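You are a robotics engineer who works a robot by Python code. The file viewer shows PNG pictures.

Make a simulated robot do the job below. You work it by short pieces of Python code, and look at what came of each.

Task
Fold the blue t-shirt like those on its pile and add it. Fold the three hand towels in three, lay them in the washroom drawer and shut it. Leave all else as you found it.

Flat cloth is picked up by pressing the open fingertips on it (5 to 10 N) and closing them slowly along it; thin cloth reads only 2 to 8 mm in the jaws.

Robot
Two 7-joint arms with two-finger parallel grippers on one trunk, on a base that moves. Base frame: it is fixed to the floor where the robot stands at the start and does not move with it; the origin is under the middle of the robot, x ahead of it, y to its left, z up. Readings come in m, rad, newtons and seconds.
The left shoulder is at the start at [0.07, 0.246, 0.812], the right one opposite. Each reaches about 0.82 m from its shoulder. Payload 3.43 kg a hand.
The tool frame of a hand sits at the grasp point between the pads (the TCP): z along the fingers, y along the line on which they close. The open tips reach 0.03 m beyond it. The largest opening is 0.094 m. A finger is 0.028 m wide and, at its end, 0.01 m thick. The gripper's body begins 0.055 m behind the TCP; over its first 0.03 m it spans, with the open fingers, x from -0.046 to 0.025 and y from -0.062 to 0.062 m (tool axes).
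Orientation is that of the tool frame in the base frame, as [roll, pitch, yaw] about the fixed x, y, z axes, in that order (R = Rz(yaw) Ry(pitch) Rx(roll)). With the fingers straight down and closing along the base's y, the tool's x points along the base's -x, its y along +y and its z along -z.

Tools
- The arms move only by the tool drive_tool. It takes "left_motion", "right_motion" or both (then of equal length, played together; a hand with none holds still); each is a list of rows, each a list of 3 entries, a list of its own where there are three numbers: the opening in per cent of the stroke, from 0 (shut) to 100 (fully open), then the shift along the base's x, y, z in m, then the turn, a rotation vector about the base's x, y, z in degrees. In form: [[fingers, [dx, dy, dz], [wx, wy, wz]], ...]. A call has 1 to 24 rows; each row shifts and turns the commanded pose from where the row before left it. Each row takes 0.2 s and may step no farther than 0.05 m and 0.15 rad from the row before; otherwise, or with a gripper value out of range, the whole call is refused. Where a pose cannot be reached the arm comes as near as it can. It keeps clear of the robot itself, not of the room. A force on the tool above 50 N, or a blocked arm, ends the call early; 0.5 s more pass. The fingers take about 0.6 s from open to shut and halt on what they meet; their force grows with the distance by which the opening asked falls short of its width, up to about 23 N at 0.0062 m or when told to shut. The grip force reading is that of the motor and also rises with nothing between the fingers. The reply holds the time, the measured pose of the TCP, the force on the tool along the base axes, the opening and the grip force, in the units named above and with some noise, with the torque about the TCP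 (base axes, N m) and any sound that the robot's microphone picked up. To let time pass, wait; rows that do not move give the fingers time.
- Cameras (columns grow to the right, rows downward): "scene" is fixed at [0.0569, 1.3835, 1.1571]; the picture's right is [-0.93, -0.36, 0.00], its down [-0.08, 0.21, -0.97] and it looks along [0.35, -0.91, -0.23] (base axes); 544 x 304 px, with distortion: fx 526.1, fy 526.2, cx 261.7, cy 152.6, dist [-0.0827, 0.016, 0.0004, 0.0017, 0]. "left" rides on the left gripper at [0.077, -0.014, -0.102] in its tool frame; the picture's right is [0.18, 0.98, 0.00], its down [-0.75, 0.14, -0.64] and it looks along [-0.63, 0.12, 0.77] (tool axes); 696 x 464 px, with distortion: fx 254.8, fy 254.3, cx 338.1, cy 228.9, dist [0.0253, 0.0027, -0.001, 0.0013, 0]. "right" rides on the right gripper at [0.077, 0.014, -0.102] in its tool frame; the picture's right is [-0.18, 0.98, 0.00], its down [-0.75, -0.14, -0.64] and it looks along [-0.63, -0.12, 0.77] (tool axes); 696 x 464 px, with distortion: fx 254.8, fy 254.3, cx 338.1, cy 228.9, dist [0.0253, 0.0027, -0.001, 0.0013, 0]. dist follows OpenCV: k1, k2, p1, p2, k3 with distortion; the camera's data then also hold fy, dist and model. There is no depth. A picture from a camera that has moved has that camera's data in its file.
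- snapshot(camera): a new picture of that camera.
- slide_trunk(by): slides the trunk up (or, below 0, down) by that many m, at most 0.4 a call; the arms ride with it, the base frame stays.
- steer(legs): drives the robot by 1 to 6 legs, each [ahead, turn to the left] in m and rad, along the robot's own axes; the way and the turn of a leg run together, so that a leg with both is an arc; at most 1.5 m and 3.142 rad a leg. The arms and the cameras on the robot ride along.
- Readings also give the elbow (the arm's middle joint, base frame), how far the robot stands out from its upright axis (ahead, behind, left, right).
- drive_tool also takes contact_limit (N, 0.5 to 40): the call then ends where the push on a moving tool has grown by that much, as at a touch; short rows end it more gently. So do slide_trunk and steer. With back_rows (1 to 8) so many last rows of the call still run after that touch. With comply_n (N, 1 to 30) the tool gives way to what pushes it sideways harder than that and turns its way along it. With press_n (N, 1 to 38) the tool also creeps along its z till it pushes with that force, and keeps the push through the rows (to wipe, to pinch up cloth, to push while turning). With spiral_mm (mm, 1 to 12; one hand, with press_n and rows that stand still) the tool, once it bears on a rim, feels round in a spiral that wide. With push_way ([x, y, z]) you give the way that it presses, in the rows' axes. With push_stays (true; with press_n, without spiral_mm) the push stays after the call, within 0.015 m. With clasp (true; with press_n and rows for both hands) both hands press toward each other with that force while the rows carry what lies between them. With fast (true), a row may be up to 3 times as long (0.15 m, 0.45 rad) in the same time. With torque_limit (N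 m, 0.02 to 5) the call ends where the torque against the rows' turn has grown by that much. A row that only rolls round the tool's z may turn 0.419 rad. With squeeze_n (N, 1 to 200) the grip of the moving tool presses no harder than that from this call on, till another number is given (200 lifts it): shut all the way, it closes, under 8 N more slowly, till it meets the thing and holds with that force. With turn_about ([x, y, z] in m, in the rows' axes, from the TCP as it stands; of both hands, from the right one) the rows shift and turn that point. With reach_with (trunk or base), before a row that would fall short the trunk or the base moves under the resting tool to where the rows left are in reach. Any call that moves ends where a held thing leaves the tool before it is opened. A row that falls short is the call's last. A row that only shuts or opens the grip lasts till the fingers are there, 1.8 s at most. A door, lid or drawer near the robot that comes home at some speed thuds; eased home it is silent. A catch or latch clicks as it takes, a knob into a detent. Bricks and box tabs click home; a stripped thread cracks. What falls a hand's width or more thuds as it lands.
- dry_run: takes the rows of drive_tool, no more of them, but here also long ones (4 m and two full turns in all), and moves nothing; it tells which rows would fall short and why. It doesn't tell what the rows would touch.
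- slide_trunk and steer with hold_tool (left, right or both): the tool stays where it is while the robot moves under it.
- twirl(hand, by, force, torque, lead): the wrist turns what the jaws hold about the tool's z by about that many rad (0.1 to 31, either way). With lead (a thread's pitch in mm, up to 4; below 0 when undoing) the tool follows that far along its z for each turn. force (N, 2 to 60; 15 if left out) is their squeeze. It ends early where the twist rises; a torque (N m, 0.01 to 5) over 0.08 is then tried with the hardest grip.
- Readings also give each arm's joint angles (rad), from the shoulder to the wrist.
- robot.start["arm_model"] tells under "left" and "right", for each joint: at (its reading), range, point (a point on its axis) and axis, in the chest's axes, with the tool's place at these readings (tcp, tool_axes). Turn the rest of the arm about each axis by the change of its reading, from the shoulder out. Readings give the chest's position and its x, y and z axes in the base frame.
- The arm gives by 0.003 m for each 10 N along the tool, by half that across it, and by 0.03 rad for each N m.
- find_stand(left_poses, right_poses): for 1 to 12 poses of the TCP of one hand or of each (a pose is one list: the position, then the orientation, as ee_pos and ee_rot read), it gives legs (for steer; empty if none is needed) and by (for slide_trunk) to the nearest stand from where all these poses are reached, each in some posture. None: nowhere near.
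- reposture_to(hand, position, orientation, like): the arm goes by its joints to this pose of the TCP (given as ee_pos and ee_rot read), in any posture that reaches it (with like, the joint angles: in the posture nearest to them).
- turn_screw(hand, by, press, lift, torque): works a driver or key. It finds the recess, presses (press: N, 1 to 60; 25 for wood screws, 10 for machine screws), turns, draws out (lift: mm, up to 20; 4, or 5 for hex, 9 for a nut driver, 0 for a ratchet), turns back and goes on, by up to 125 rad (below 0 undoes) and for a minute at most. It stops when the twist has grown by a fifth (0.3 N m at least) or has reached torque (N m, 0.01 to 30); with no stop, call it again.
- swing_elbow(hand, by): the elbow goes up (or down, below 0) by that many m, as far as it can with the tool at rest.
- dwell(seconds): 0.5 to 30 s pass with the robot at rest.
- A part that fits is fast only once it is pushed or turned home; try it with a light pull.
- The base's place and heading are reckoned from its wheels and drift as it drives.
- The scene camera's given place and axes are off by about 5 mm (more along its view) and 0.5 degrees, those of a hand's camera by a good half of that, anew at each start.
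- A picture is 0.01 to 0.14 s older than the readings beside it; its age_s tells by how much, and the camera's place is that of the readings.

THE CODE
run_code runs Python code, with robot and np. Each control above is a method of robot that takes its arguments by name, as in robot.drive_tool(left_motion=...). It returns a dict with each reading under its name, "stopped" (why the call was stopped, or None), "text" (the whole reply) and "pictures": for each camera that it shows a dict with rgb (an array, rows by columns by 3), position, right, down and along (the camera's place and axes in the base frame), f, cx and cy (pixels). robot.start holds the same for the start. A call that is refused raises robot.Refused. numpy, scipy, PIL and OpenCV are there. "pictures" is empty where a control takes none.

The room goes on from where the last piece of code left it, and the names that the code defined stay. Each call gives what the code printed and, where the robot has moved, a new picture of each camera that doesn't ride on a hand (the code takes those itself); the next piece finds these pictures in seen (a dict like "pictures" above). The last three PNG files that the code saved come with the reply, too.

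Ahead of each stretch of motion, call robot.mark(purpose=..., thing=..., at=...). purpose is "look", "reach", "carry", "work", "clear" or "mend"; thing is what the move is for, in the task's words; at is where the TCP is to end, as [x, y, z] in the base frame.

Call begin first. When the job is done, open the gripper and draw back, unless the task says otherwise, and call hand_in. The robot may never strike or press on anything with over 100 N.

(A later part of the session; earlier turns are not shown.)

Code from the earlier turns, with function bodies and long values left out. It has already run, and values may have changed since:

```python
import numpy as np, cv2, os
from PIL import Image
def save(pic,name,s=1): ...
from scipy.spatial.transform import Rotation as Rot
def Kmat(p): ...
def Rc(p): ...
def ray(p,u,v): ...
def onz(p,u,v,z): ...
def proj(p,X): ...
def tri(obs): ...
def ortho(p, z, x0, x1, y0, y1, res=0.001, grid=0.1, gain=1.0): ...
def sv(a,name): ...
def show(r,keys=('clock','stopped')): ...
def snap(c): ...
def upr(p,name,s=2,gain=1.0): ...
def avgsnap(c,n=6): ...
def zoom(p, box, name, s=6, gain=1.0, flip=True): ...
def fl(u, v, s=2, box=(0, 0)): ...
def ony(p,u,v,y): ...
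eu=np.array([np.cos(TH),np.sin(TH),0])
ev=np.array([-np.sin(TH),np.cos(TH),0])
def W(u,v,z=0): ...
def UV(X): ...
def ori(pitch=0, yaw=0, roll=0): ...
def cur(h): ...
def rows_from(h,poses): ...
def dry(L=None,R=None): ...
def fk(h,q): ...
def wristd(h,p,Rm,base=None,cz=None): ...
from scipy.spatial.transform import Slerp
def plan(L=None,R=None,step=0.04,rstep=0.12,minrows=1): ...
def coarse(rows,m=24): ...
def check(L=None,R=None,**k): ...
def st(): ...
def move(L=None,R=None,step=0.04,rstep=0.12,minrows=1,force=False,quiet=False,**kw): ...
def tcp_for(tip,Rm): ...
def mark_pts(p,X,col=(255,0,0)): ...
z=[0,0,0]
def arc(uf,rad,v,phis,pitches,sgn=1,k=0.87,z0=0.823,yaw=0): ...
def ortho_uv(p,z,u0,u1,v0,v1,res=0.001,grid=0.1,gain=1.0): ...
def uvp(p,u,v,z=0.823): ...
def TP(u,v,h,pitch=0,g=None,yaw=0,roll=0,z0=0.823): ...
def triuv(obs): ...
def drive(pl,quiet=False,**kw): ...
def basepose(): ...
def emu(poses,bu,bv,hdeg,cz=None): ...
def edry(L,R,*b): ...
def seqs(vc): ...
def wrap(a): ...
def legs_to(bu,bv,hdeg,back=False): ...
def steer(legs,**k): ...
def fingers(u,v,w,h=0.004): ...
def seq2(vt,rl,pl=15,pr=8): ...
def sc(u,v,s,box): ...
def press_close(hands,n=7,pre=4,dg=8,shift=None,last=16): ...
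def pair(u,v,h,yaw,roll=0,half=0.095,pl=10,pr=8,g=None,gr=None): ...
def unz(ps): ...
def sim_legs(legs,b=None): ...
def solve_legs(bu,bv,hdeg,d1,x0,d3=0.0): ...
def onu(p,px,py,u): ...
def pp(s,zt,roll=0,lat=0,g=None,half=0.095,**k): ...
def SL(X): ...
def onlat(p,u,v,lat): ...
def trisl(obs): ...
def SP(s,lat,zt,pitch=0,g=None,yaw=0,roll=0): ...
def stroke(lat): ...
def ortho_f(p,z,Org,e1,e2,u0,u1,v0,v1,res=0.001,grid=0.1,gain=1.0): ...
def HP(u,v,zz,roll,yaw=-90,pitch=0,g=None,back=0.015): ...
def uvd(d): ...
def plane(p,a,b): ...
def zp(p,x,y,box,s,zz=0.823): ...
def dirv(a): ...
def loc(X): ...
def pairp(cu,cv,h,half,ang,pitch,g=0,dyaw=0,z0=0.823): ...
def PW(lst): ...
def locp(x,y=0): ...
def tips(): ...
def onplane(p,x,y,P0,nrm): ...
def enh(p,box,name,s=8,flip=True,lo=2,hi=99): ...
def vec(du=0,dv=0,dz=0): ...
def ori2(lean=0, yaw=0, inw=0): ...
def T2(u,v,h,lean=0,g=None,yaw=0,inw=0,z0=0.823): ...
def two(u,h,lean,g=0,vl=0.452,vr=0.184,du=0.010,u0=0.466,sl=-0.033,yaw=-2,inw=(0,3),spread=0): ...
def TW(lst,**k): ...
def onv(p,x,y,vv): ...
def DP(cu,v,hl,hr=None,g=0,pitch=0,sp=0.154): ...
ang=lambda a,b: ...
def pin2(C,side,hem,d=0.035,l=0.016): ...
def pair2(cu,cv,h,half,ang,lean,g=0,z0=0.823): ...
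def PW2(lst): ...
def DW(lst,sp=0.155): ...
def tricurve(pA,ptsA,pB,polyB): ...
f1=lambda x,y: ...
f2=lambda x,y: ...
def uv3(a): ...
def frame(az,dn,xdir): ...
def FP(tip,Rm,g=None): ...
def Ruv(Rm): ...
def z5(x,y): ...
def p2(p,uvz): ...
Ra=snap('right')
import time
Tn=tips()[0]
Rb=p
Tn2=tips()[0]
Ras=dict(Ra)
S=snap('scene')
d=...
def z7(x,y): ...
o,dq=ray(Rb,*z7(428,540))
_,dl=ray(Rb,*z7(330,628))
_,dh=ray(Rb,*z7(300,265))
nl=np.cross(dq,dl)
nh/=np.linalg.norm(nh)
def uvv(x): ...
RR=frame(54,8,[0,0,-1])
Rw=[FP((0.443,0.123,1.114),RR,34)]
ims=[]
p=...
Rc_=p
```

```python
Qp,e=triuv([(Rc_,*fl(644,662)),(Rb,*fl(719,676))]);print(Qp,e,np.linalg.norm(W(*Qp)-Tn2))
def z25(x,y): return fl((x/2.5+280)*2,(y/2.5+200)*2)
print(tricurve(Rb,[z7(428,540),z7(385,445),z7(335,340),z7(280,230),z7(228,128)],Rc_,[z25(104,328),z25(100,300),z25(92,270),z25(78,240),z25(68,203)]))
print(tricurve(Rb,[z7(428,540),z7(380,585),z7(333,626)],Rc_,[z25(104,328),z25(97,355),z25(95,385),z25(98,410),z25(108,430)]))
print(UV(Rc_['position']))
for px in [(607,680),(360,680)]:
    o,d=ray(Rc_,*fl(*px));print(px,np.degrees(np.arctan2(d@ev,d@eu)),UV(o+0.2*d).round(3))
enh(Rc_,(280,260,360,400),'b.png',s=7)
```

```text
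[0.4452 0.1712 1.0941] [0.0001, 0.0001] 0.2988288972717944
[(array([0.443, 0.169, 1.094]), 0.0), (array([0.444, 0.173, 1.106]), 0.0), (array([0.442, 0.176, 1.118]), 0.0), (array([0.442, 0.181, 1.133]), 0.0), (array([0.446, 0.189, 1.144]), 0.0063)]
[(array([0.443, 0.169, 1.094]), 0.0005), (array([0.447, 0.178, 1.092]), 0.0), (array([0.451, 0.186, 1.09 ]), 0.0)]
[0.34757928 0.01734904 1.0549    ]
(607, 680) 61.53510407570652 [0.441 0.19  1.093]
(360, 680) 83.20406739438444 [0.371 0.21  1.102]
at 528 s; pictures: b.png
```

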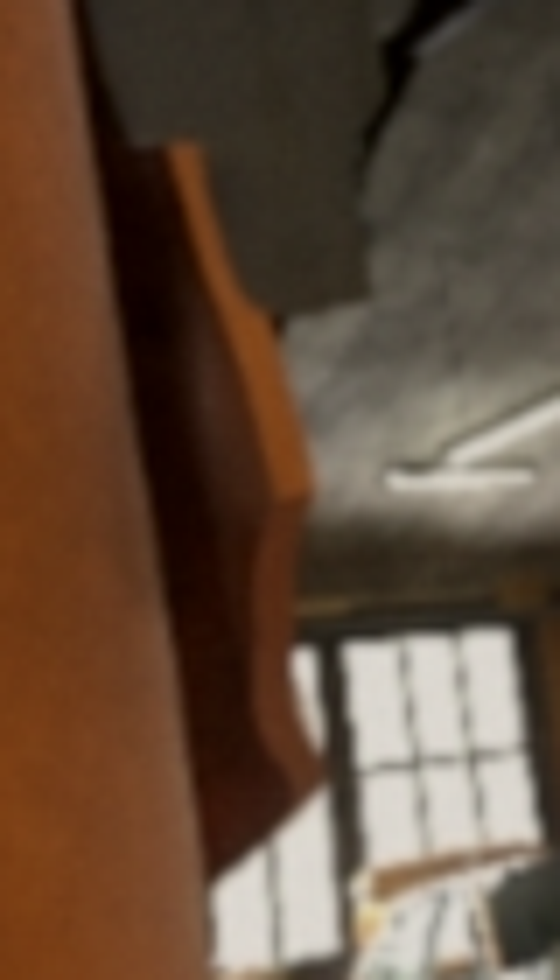

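```python
Qp=np.array([0.444,0.170,1.094]);lq=np.array([0.43,0.875,-0.22]);lq/=np.linalg.norm(lq)
RQ=frame(63,12,[0.03,-0.25,-0.96]);print(Ruv(RQ))
xq,yq,zq=Ruv(RQ)
def QP(depth,lat,up,g): return FP(Qp+depth*zq-lat*yq-up*xq,RQ,g)   # lat>0: jaw centre right of the flap
robot.mark(purpose='reach',thing='orange hand towel',at=[float(x) for x in QP(0.016,0.005,0.006,0)[0]])
r=move(None,[QP(-0.028,0.007,0.006,22),QP(-0.014,0.005,0.006,21)],step=0.012,rstep=0.06)
ims=[]
for i in range(4):
    p=snap('right');ims.append(p['rgb'][::-1,::-1][250:370,300:400]);time.sleep(0.5)
Image.fromarray(np.clip(np.hstack(ims)*1.5,0,255).astype(np.uint8)).resize((1600,480),Image.BICUBIC).save('a.png')
Rd=p;enh(Rd,(295,240,405,380),'b.png',s=7)
```

```text
[[ 0.032 -0.248 -0.968]
 [-0.895  0.423 -0.138]
 [ 0.444  0.872 -0.208]]
t 530.1 stopped None
  left uv [0.415  0.2448 1.4077] z-axis [ 0.49  0.16 -0.86] F [-0.4  0.  -2.3] w 0.0023 gf 22.6 elb [0.05 0.4  1.49] q [ 2.75 -0.14  0.6   1.02 -0.04 -1.66  2.21]
  right uv [0.4285 0.1314 1.1099] z-axis [ 0.44  0.87 -0.21] F [-3.3  0.5 -3.2] w 0.019 gf 0.1 elb [ 0.09 -0.25  1.15] q [ 1.04  0.91  1.97  1.78 -0.86 -0.46 -0.96]
  base uv [-0.156  0.213] h -1.0 cz 1.2388
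at 530 s; pictures: scene, a.png, b.png
```

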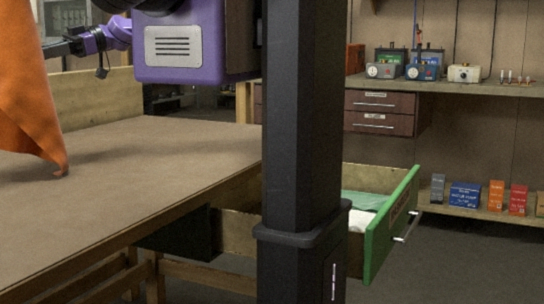

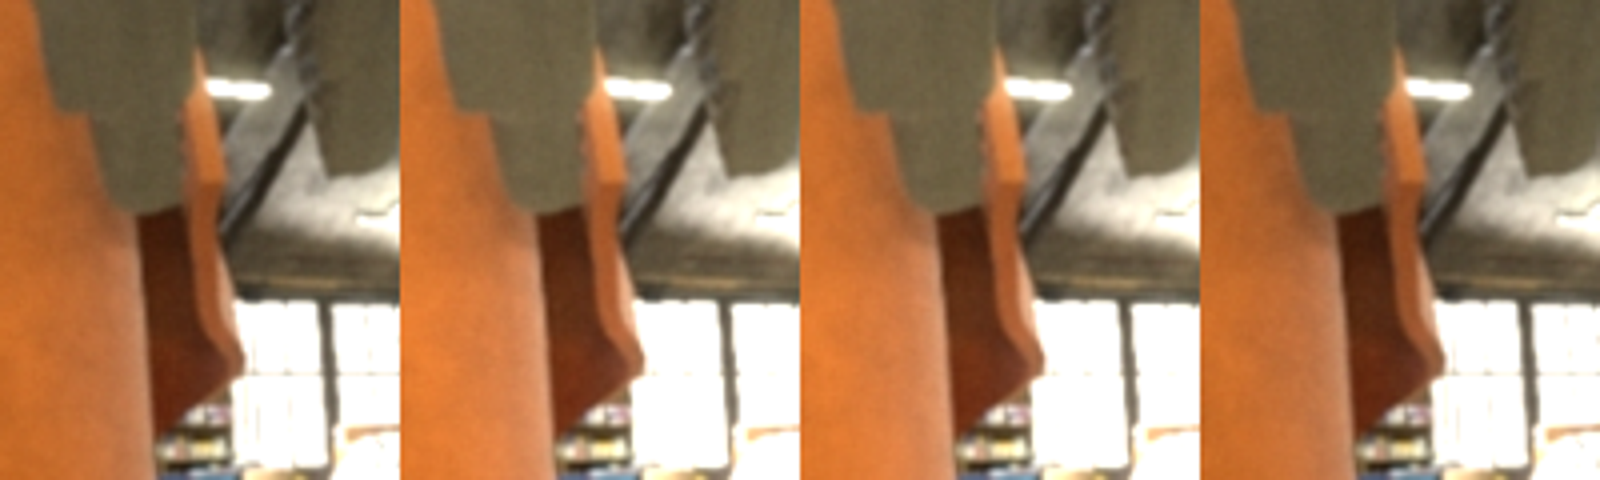

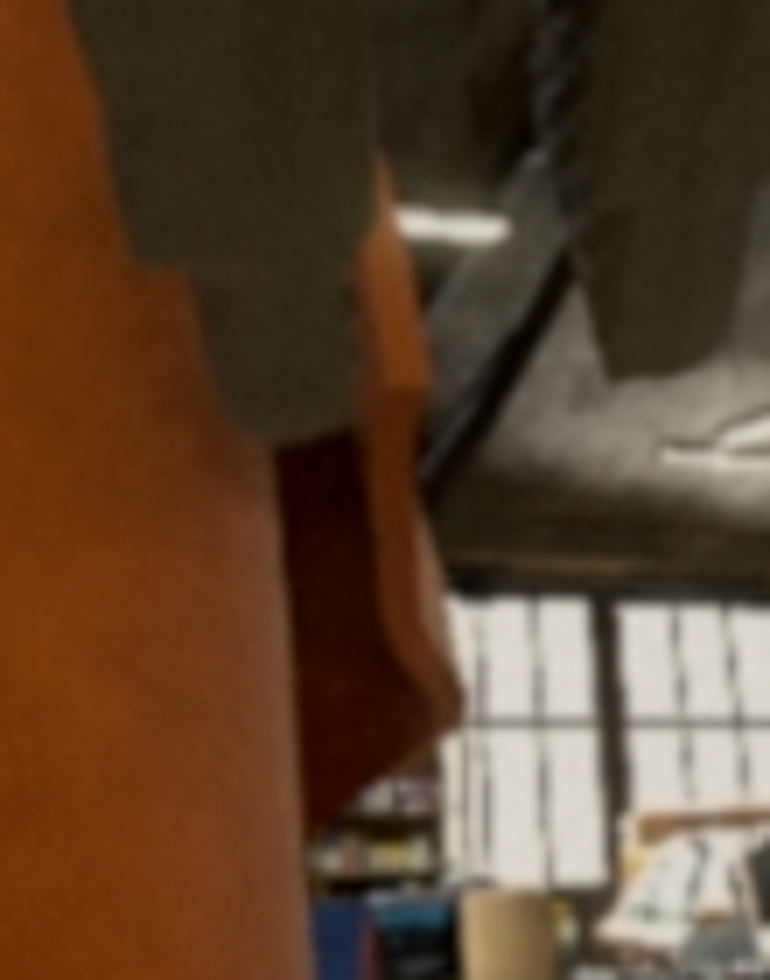

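```python
def z7d(x,y): return fl((x/7+295)*2,(y/7+240)*2)
Qp2,e=triuv([(Rd,*z7d(405,392)),(Rb,*fl(719,676))]);print(Qp2,e)
Qp3,e=triuv([(Rd,*z7d(405,392)),(Rc_,*fl(644,662)),(Rb,*fl(719,676))]);print(Qp3,e)
p,Rm=cur('right');print('Q in tool',Rm.T@(W(*Qp3)-p))
r=move(None,[QP(0.005,0.0052,0.003,21)],step=0.01)
Re=snap('right');enh(Re,(295,240,405,380),'b.png',s=7)
p,Rm=cur('right');print('Q in tool',Rm.T@(W(*Qp3)-p),'expected px7',(p2(Re,Qp3)/2-[295,240])*7)
```

```text
[0.4452 0.1713 1.094 ] [0.0003, 0.0003]
[0.4452 0.1713 1.0939] [0.0002, 0.0, 0.0003]
Q in tool [0.00619795 0.00406805 0.04555424]
t 531.0 stopped None
  left uv [0.4155 0.2454 1.4075] z-axis [ 0.49  0.16 -0.86] F [ 0.3  0.2 -2.2] w 0.0023 gf 22.8 elb [0.05 0.4  1.49] q [ 2.75 -0.14  0.6   1.02 -0.04 -1.66  2.21]
  right uv [0.4381 0.148  1.1028] z-axis [ 0.44  0.87 -0.21] F [-2.9  0.4 -3.1] w 0.019 gf 0.0 elb [ 0.1  -0.24  1.14] q [ 1.06  0.85  1.95  1.72 -0.88 -0.45 -0.96]
  base uv [-0.156  0.213] h -1.0 cz 1.2388
Q in tool [0.00305801 0.00472907 0.02530924] expected px7 [385.  241.5]
at 531 s; pictures: scene, b.png
```

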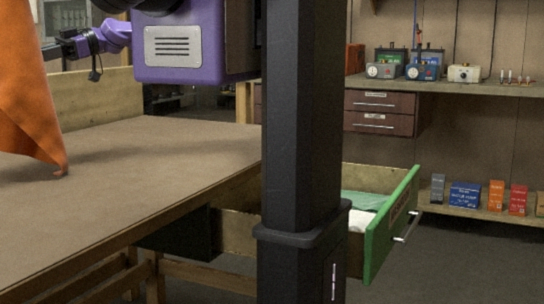

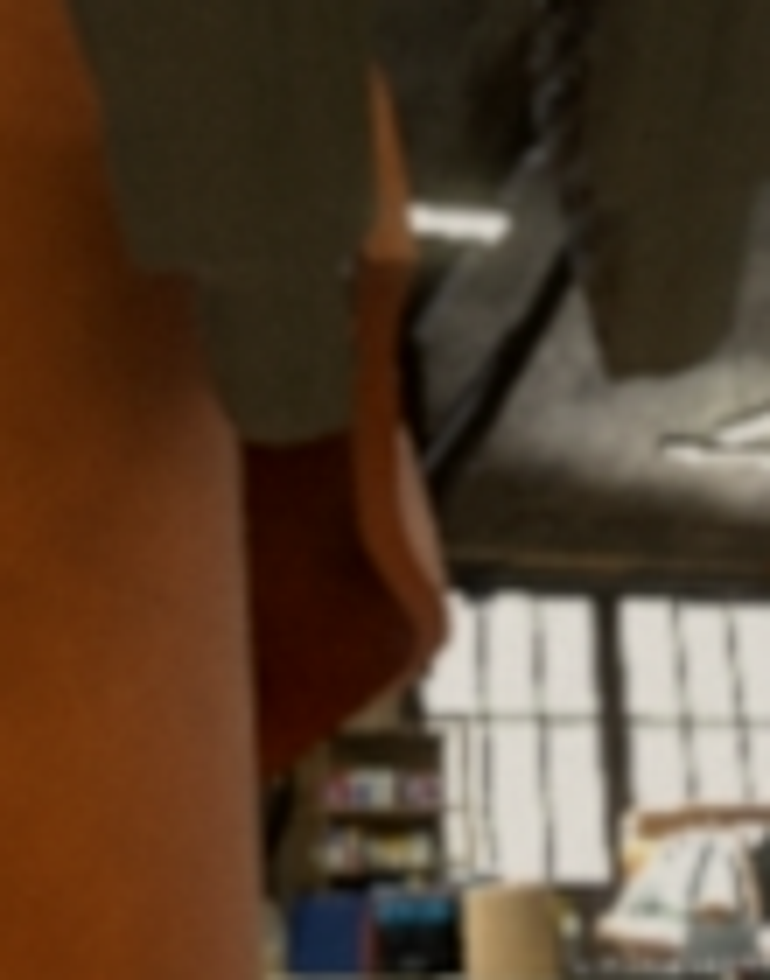

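```python
r=move(None,[QP(0.014,0.0052,0.003,17)],step=0.01)
Rf=snap('right');enh(Rf,(295,220,405,360),'b.png',s=7)
p,Rm=cur('right');print('Q in tool',Rm.T@(W(*Qp3)-p),'expected px7',(p2(Rf,Qp3)/2-[295,220])*7)
for dd in (0.004,0.008):print(dd,(p2(Rf,Qp3+dd*zq)/2-[295,220])*7)
```

```text
t 533.1 stopped None
  left uv [0.415  0.2449 1.4077] z-axis [ 0.49  0.16 -0.86] F [ 0.4  0.  -2.4] w 0.0023 gf 23.1 elb [0.05 0.4  1.49] q [ 2.75 -0.14  0.6   1.02 -0.04 -1.66  2.21]
  right uv [0.441  0.1534 1.1013] z-axis [ 0.44  0.87 -0.21] F [-3.1  0.9 -3.5] w 0.016 gf 0.1 elb [ 0.1  -0.23  1.14] q [ 1.06  0.83  1.93  1.71 -0.89 -0.44 -0.96]
  base uv [-0.156  0.213] h -1.0 cz 1.2387
Q in tool [0.00287852 0.00484101 0.01897219] expected px7 [381.5 339.5]
0.004 [385. 364.]
0.008 [385. 392.]
at 533 s; pictures: scene, b.png
```

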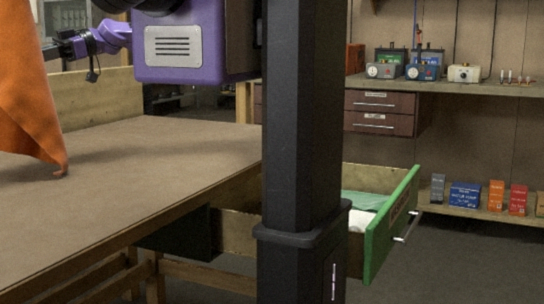

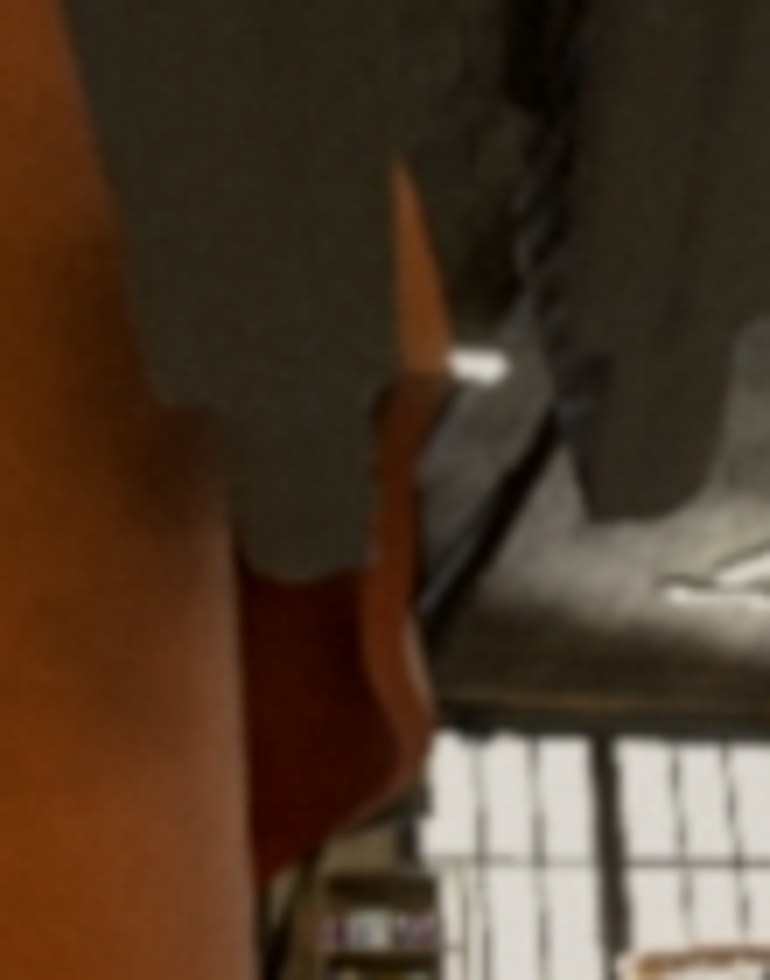

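```python
d=[float(x) for x in 0.005*RQ[:,2]]
r=drive({'right':[[17,d,z],[0,z,z],[0,z,z]]})
Rg=avgsnap('right');enh(Rg,(320,240,400,340),'b.png',s=10)
```

```text
t 535.8 stopped None
  left uv [0.4151 0.245  1.4077] z-axis [ 0.49  0.16 -0.86] F [ 0.3  0.2 -2.4] w 0.0023 gf 23.1 elb [0.05 0.4  1.49] q [ 2.75 -0.14  0.6   1.02 -0.04 -1.66  2.21]
  right uv [0.4431 0.1577 1.0999] z-axis [ 0.44  0.87 -0.21] F [-3.2  1.1 -3.3] w 0.0027 gf 22.9 elb [ 0.11 -0.23  1.14] q [ 1.07  0.81  1.93  1.7  -0.9  -0.43 -0.96]
  base uv [-0.156  0.213] h -1.0 cz 1.2387
at 536 s; pictures: scene, b.png
```

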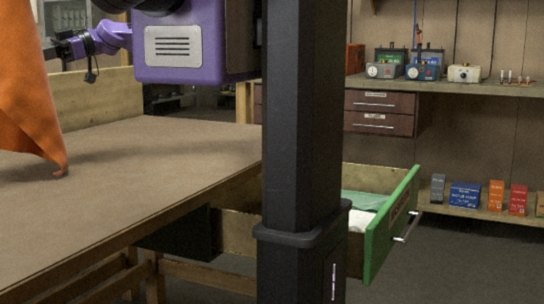

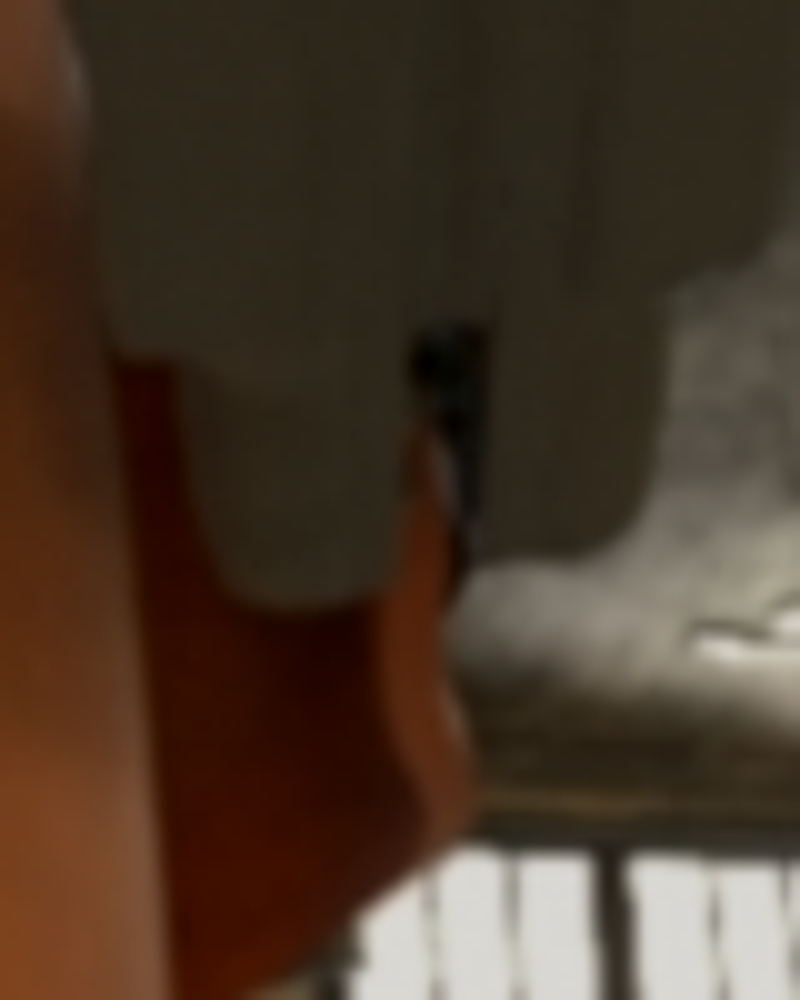

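```python
cL=np.array([0.008,0,0.026]);cR=np.array([0.004,0,0.027])
def corners(): return UV(cur('left')[0]+cur('left')[1]@cL),UV(cur('right')[0]+cur('right')[1]@cR)
T0,Q0=corners();print(T0,Q0,np.linalg.norm(T0-Q0))
vc=0.225
def CP(u,h,lean,half=0.144,g=0,iL=35,iR=10,du=0,dv=0):
    A=ori2(lean,-90,-iL);B=ori2(lean,90,iR)
    return (W(u+du/2,vc+dv+half,0.823+h)-A@cL,A,g),(W(u-du/2,vc+dv-half,0.823+h)-B@cR,B,g)
def CW(lst,**k):
    P=[CP(*a,**k) for a in lst];return [p[0] for p in P],[p[1] for p in P]
Lw=[];Rw=[]
T1=np.array([0.57,vc+0.144,1.37]);B1=ori2(48,90,10)
sl=Slerp([0,1],Rot.from_matrix([cur('right')[1],B1]))
for s in (0.2,0.4,0.6,0.8,1.0):
    Tc=T0+(T1-T0)*np.array([s**1.5,s,s])+np.array([0,0,0.04*np.sin(np.pi*s**0.7)])
    phi=np.radians(13+(90-13)*s);ln=0.288-0.012*np.sin(np.pi*s)
    az=np.radians(-65-25*min(1,1.5*s))
    Qc=Tc+ln*np.array([np.sin(phi)*np.cos(az),np.sin(phi)*np.sin(az),-np.cos(phi)])
    A=ori2(30+18*s,60-150*s,10-45*s);B=sl(s).as_matrix()
    Lw.append((W(*Tc)-A@cL,A,0));Rw.append((W(*Qc)-B@cR,B,0));print(Tc.round(3),Qc.round(3),wristd('left',*Lw[-1][:2]),wristd('right',*Rw[-1][:2]))
print(check(Lw,Rw,step=0.025,rstep=0.11))
pl=plan(Lw,Rw,0.025,0.11);print(len(pl['left']))
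def spacing(pl):
    S_={h:list(cur(h)) for h in pl};out=[]
    for i in range(len(pl['left'])):
        for h in pl:
            S_[h][0]=S_[h][0]+np.array(pl[h][i][1]);S_[h][1]=Rot.from_rotvec(np.radians(pl[h][i][2])).as_matrix()@S_[h][1]
        out.append(np.linalg.norm(S_['left'][0]+S_['left'][1]@cL-S_['right'][0]-S_['right'][1]@cR))
    return np.round(out,3)
print(spacing(pl))
```

```text
[0.42496827 0.24242319 1.38248953] [0.45520454 0.18024626 1.09039784] 0.30016288704114547
[0.438 0.268 1.414] [0.478 0.14  1.167] 0.574 0.462
[0.462 0.293 1.417] [0.495 0.105 1.218] 0.566 0.474
[0.492 0.318 1.407] [0.503 0.081 1.266] 0.559 0.486
[0.529 0.344 1.39 ] [0.529 0.073 1.315] 0.56 0.522
[0.57  0.369 1.37 ] [0.57  0.081 1.37 ] 0.576 0.578
every row is in reach
26
[0.295 0.292 0.288 0.285 0.281 0.278 0.277 0.276 0.277 0.277 0.277 0.276
 0.276 0.277 0.277 0.277 0.277 0.278 0.279 0.28  0.282 0.283 0.284 0.285
 0.287 0.288]
at 537 s; pictures: scene
```

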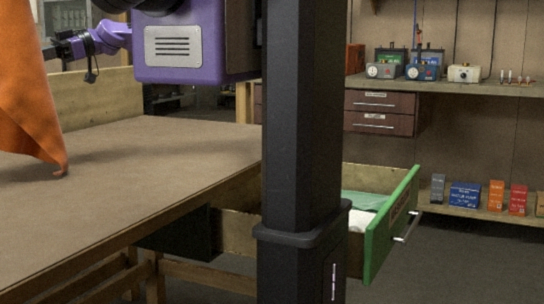

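```python
print(len(plan(Lw,Rw,0.03,0.121)['left']))
robot.mark(purpose='carry',thing='orange hand towel',at=[float(x) for x in Rw[-1][0]])
r=move(Lw,Rw,step=0.03,rstep=0.121)
time.sleep(1.0)
La=snap('left');Ra=snap('right');upr(La,'a.png',s=1.5);upr(Ra,'b.png',s=1.5)
```

```text
24
t 543.0 stopped None
  left uv [0.5513 0.3781 1.3866] z-axis [ 0.61 -0.58 -0.54] F [ 0.7 -0.4 -2.9] w 0.0023 gf 23.2 elb [0.14 0.6  1.37] q [ 2.12  0.61  1.39  1.02 -0.63 -1.14 -1.14]
  right uv [0.5501 0.0813 1.3876] z-axis [ 0.73  0.18 -0.66] F [-2.6  2.1 -3.2] w 0.0023 gf 22.5 elb [ 0.16 -0.12  1.37] q [ 2.05  0.38  1.63  1.01 -1.24 -1.44 -0.57]
  base uv [-0.156  0.213] h -1.0 cz 1.238
at 544 s; pictures: scene, a.png, b.png
```

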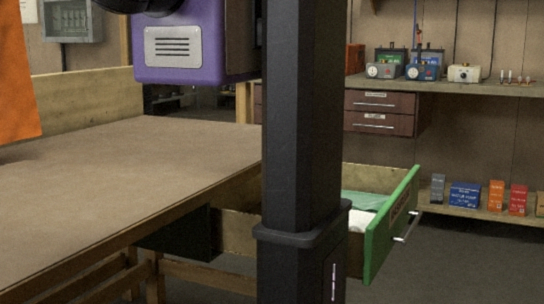

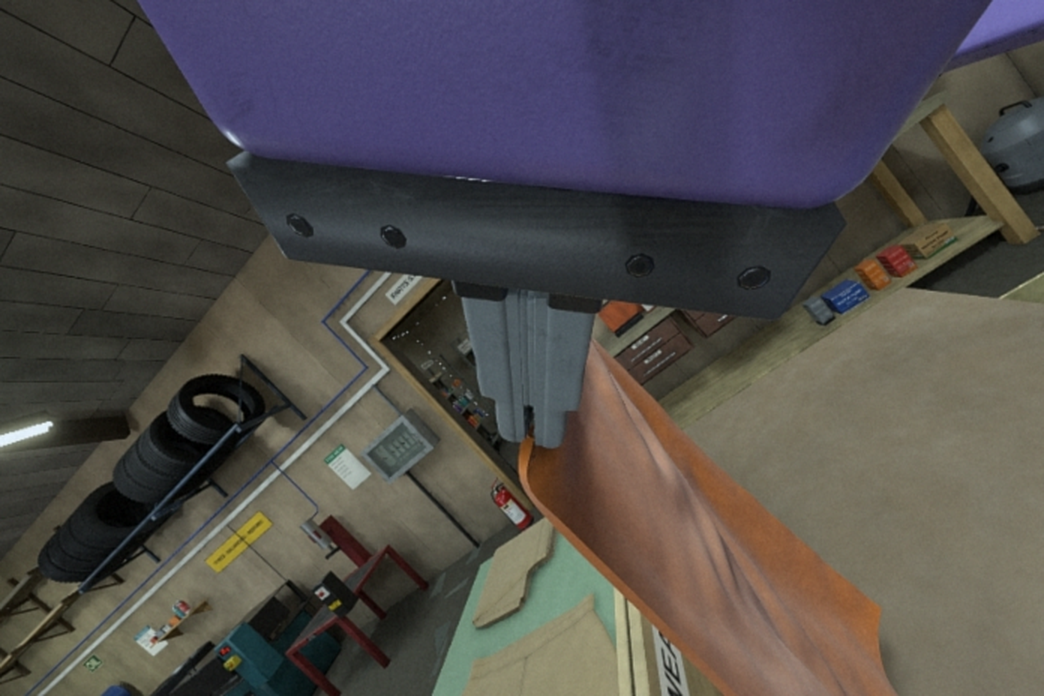

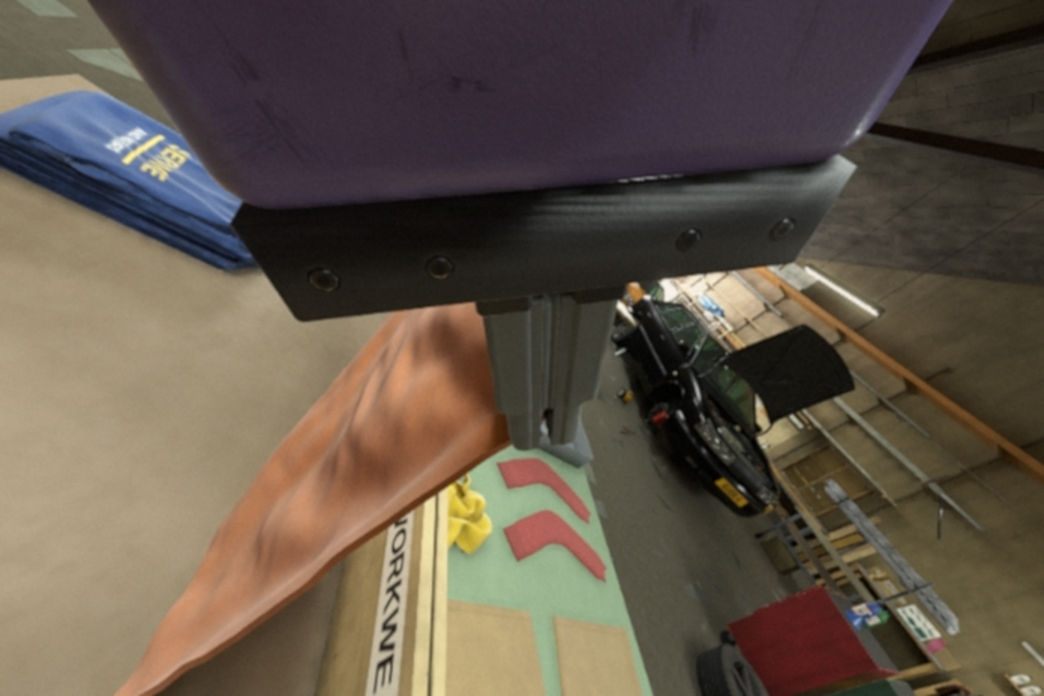

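```python
La=snap('left');Ra=snap('right')
a=La['rgb'][::-1,::-1][230:340,310:410];b=Ra['rgb'][::-1,::-1][230:340,300:400]
Image.fromarray(np.clip(np.hstack([a,b])*1.3,0,255).astype(np.uint8)).resize((1600,880),Image.BICUBIC).save('a.png')
S=snap('scene');zoom(S,(0,0,120,200),'b.png',s=4,flip=False)
print(triuv([(La,*fl(880*2/1.5,607*2/1.5)),(S,42,135)]))
print(corners())
```

```text
(array([0.5291, 0.0842, 0.8857]), [0.0046, 0.0046])
(array([0.57052329, 0.36964766, 1.36937786]), array([0.57039986, 0.0820938 , 1.36936681]))
at 546 s; pictures: a.png, b.png
```

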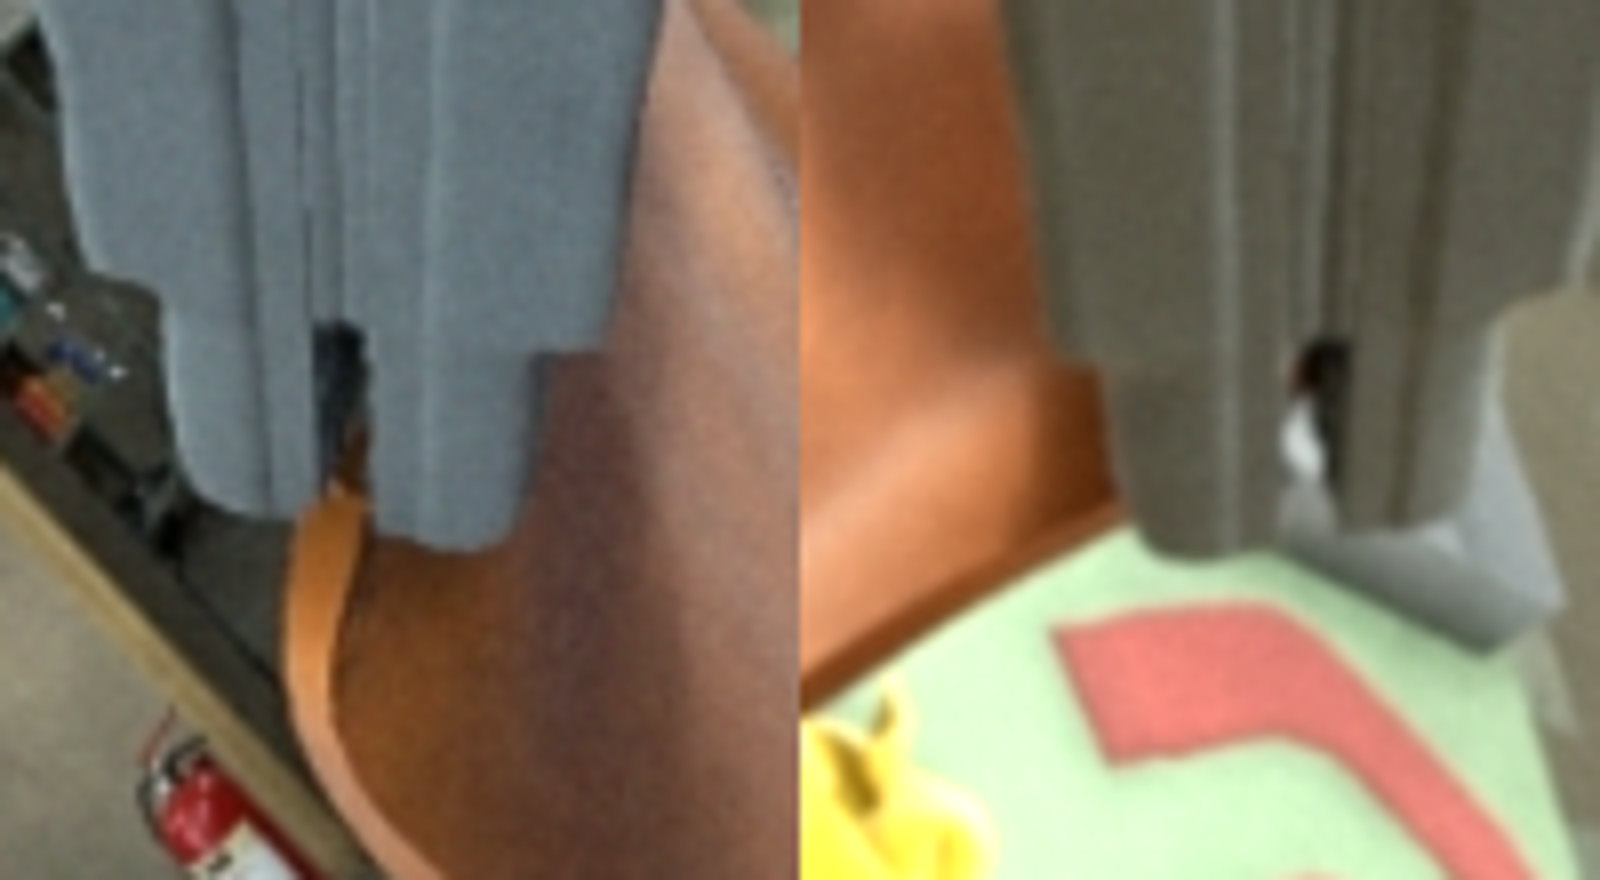

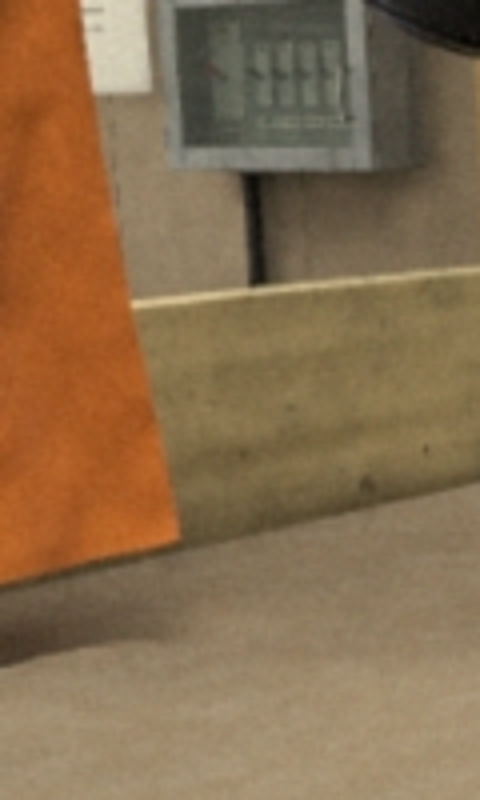

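```python
lay=[(0.553,0.507,46),(0.505,0.472,42),(0.36,0.39,28),(0.225,0.32,12)]
Lw,Rw=CW(lay,half=0.143)
fold=[(0.205,0.22,8),(0.207,0.15,2),(0.237,0.10,-6),(0.29,0.05,-16),(0.315,0.018,-22)]
L2,R2=CW(lay+fold,half=0.143)
print(check(L2,R2,step=0.04))
print([wristd('left',*a[:2]) for a in L2],[wristd('right',*a[:2]) for a in R2])
```

```text
every row is in reach
[0.55, 0.504, 0.383, 0.283, 0.264, 0.296, 0.365, 0.464, 0.519] [0.552, 0.508, 0.396, 0.306, 0.279, 0.306, 0.374, 0.475, 0.532]
at 546 s; pictures: scene
```

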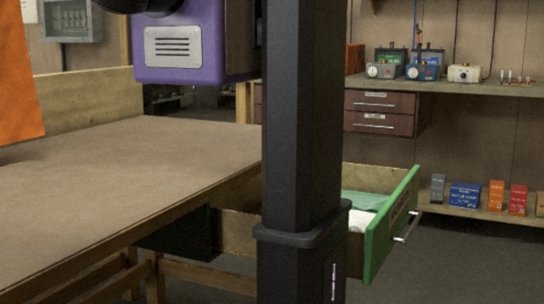

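```python
robot.mark(purpose='carry',thing='orange hand towel',at=[float(x) for x in Rw[-1][0]])
r=move(Lw,Rw,step=0.03)
La=snap('left');Ra=snap('right');upr(La,'a.png',s=1.5);upr(Ra,'b.png',s=1.5)
S=avgsnap('scene');zoom(S,(0,0,200,230),'c.png',s=4,flip=False)
```

```text
t 550.2 stopped None
  left uv [0.2186 0.3764 1.1693] z-axis [ 0.16 -0.57 -0.8 ] F [ 1.1 -0.1 -1.4] w 0.0023 gf 22.9 elb [-0.02  0.74  1.27] q [ 2.37  1.46  1.07  2.41 -0.72 -1.29 -0.35]
  right uv [0.2192 0.0809 1.1699] z-axis [ 0.21  0.17 -0.96] F [-0.1  0.5 -0.4] w 0.0023 gf 22.6 elb [ 0.07 -0.27  1.33] q [ 2.1   1.    1.45  2.33 -0.8  -1.67  0.22]
  base uv [-0.156  0.213] h -1.0 cz 1.2387
at 551 s; pictures: scene, a.png, b.png, c.png
```

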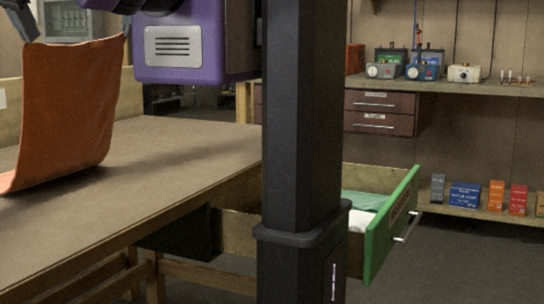

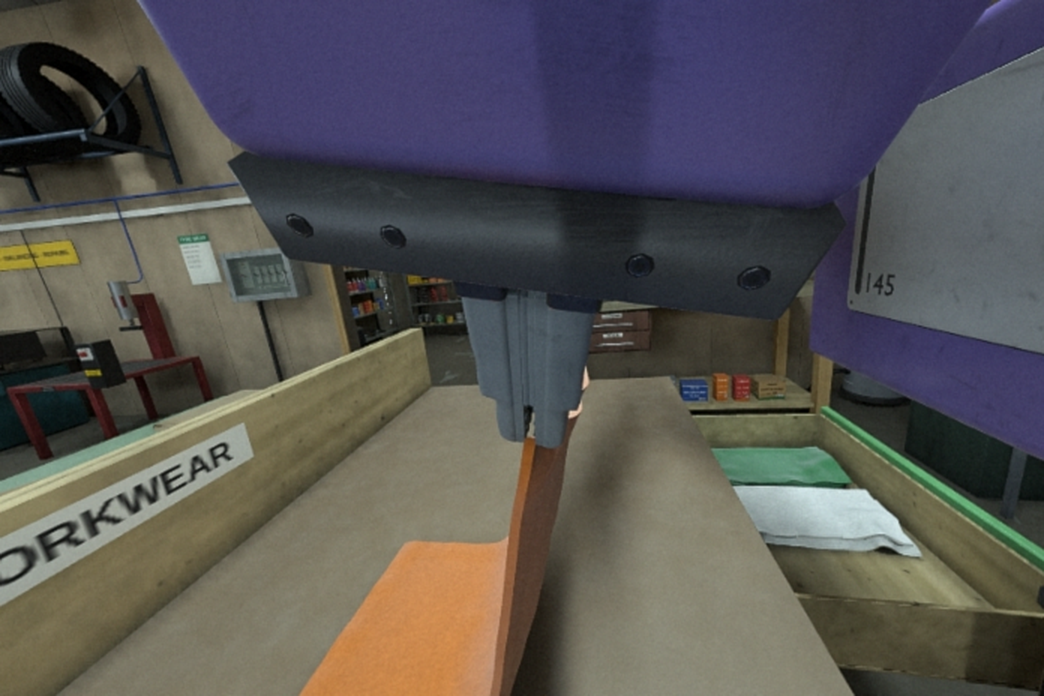

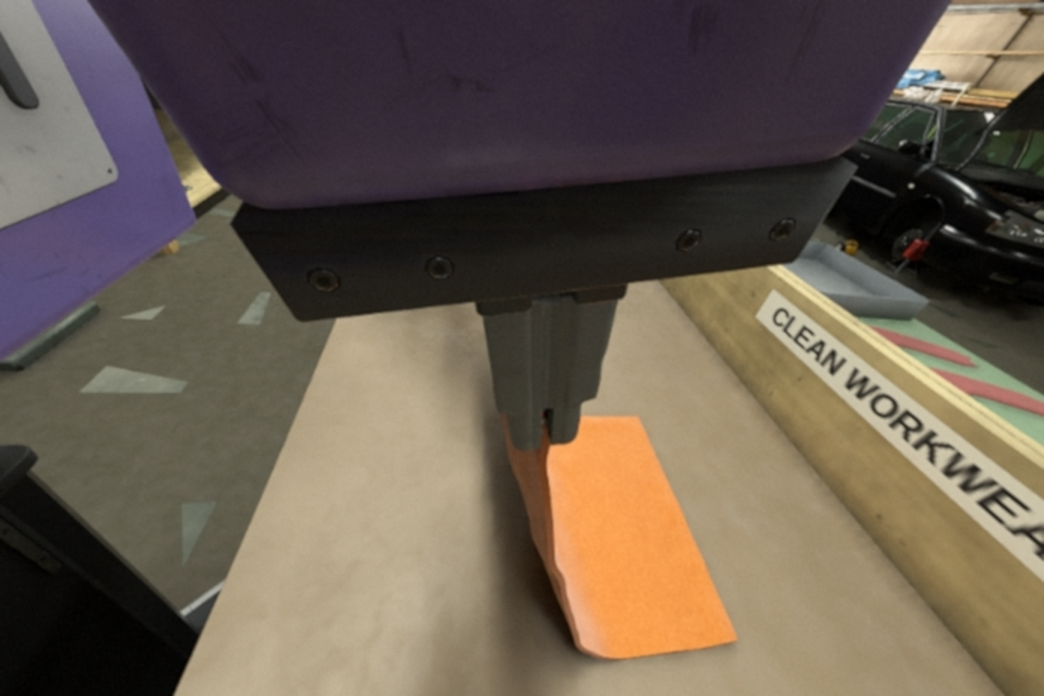

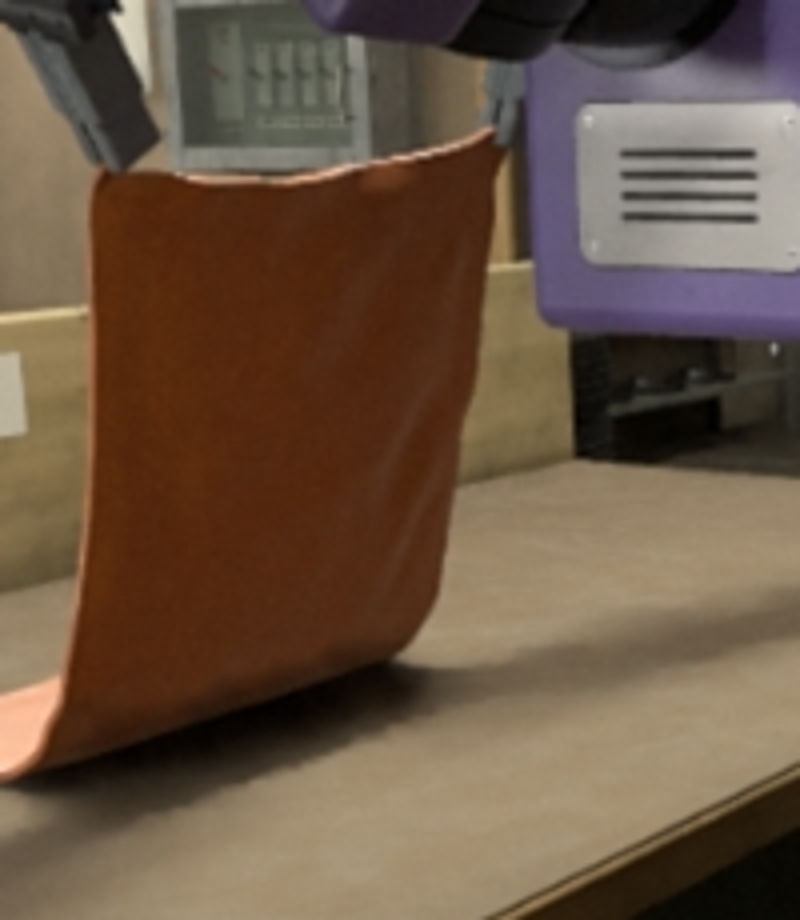

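```python
k=2/1.5
print(uvp(Ra,737*k,640*k),uvp(Ra,638*k,417*k),uvp(La,405*k,543*k),uvp(Ra,620*k,659*k))
print(triuv([(Ra,*fl(737*k,640*k)),(La,*fl(405*k,543*k))]))
print(corners())
```

```text
[0.488 0.064] [0.501 0.356] [0.489 0.06 ] [0.36  0.065]
(array([0.4866, 0.0636, 0.8257]), [0.0006, 0.0006])
(array([0.22386398, 0.36804148, 1.14395127]), array([0.22490256, 0.08154206, 1.14322098]))
at 551 s; pictures: none, as the robot has not moved
```

```python
def CF(u,h,lean,g=0,half=0.144):
    dv=0.21+(0.494-u)*0.05-vc
    return CP(u,h,lean,half=half,g=g,du=0.014,dv=dv)
fold=[(0.203,0.22,8),(0.205,0.15,2),(0.235,0.10,-6),(0.285,0.05,-16),(0.310,0.014,-22)]
P=[CF(*a) for a in fold];Lw=[p[0] for p in P];Rw=[p[1] for p in P]
robot.mark(purpose='work',thing='orange hand towel',at=[float(x) for x in Rw[-1][0]])
r=move(Lw,Rw,step=0.022)
La=snap('left');Ra=snap('right');upr(La,'a.png',s=1.5);upr(Ra,'b.png',s=1.5)
S=avgsnap('scene');zoom(S,(0,110,200,240),'c.png',s=6,flip=False)
```

```text
t 555.5 stopped None
  left uv [0.3268 0.3711 0.8606] z-axis [-0.3  -0.57 -0.76] F [1.  0.6 0.9] w 0.0023 gf 23.2 elb [0.15 0.63 1.2 ] q [ 1.48  0.72  1.01  1.38 -0.34 -1.16 -0.96]
  right uv [0.3136 0.0736 0.8627] z-axis [-0.37  0.17 -0.91] F [ 0.9 -1.   0.8] w 0.0023 gf 22.8 elb [ 0.17 -0.17  1.18] q [ 1.4   0.55  1.23  1.38 -0.78 -1.51 -0.4 ]
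  base uv [-0.156  0.213] h -1.0 cz 1.2389
at 555 s; pictures: scene, a.png, b.png, c.png
```

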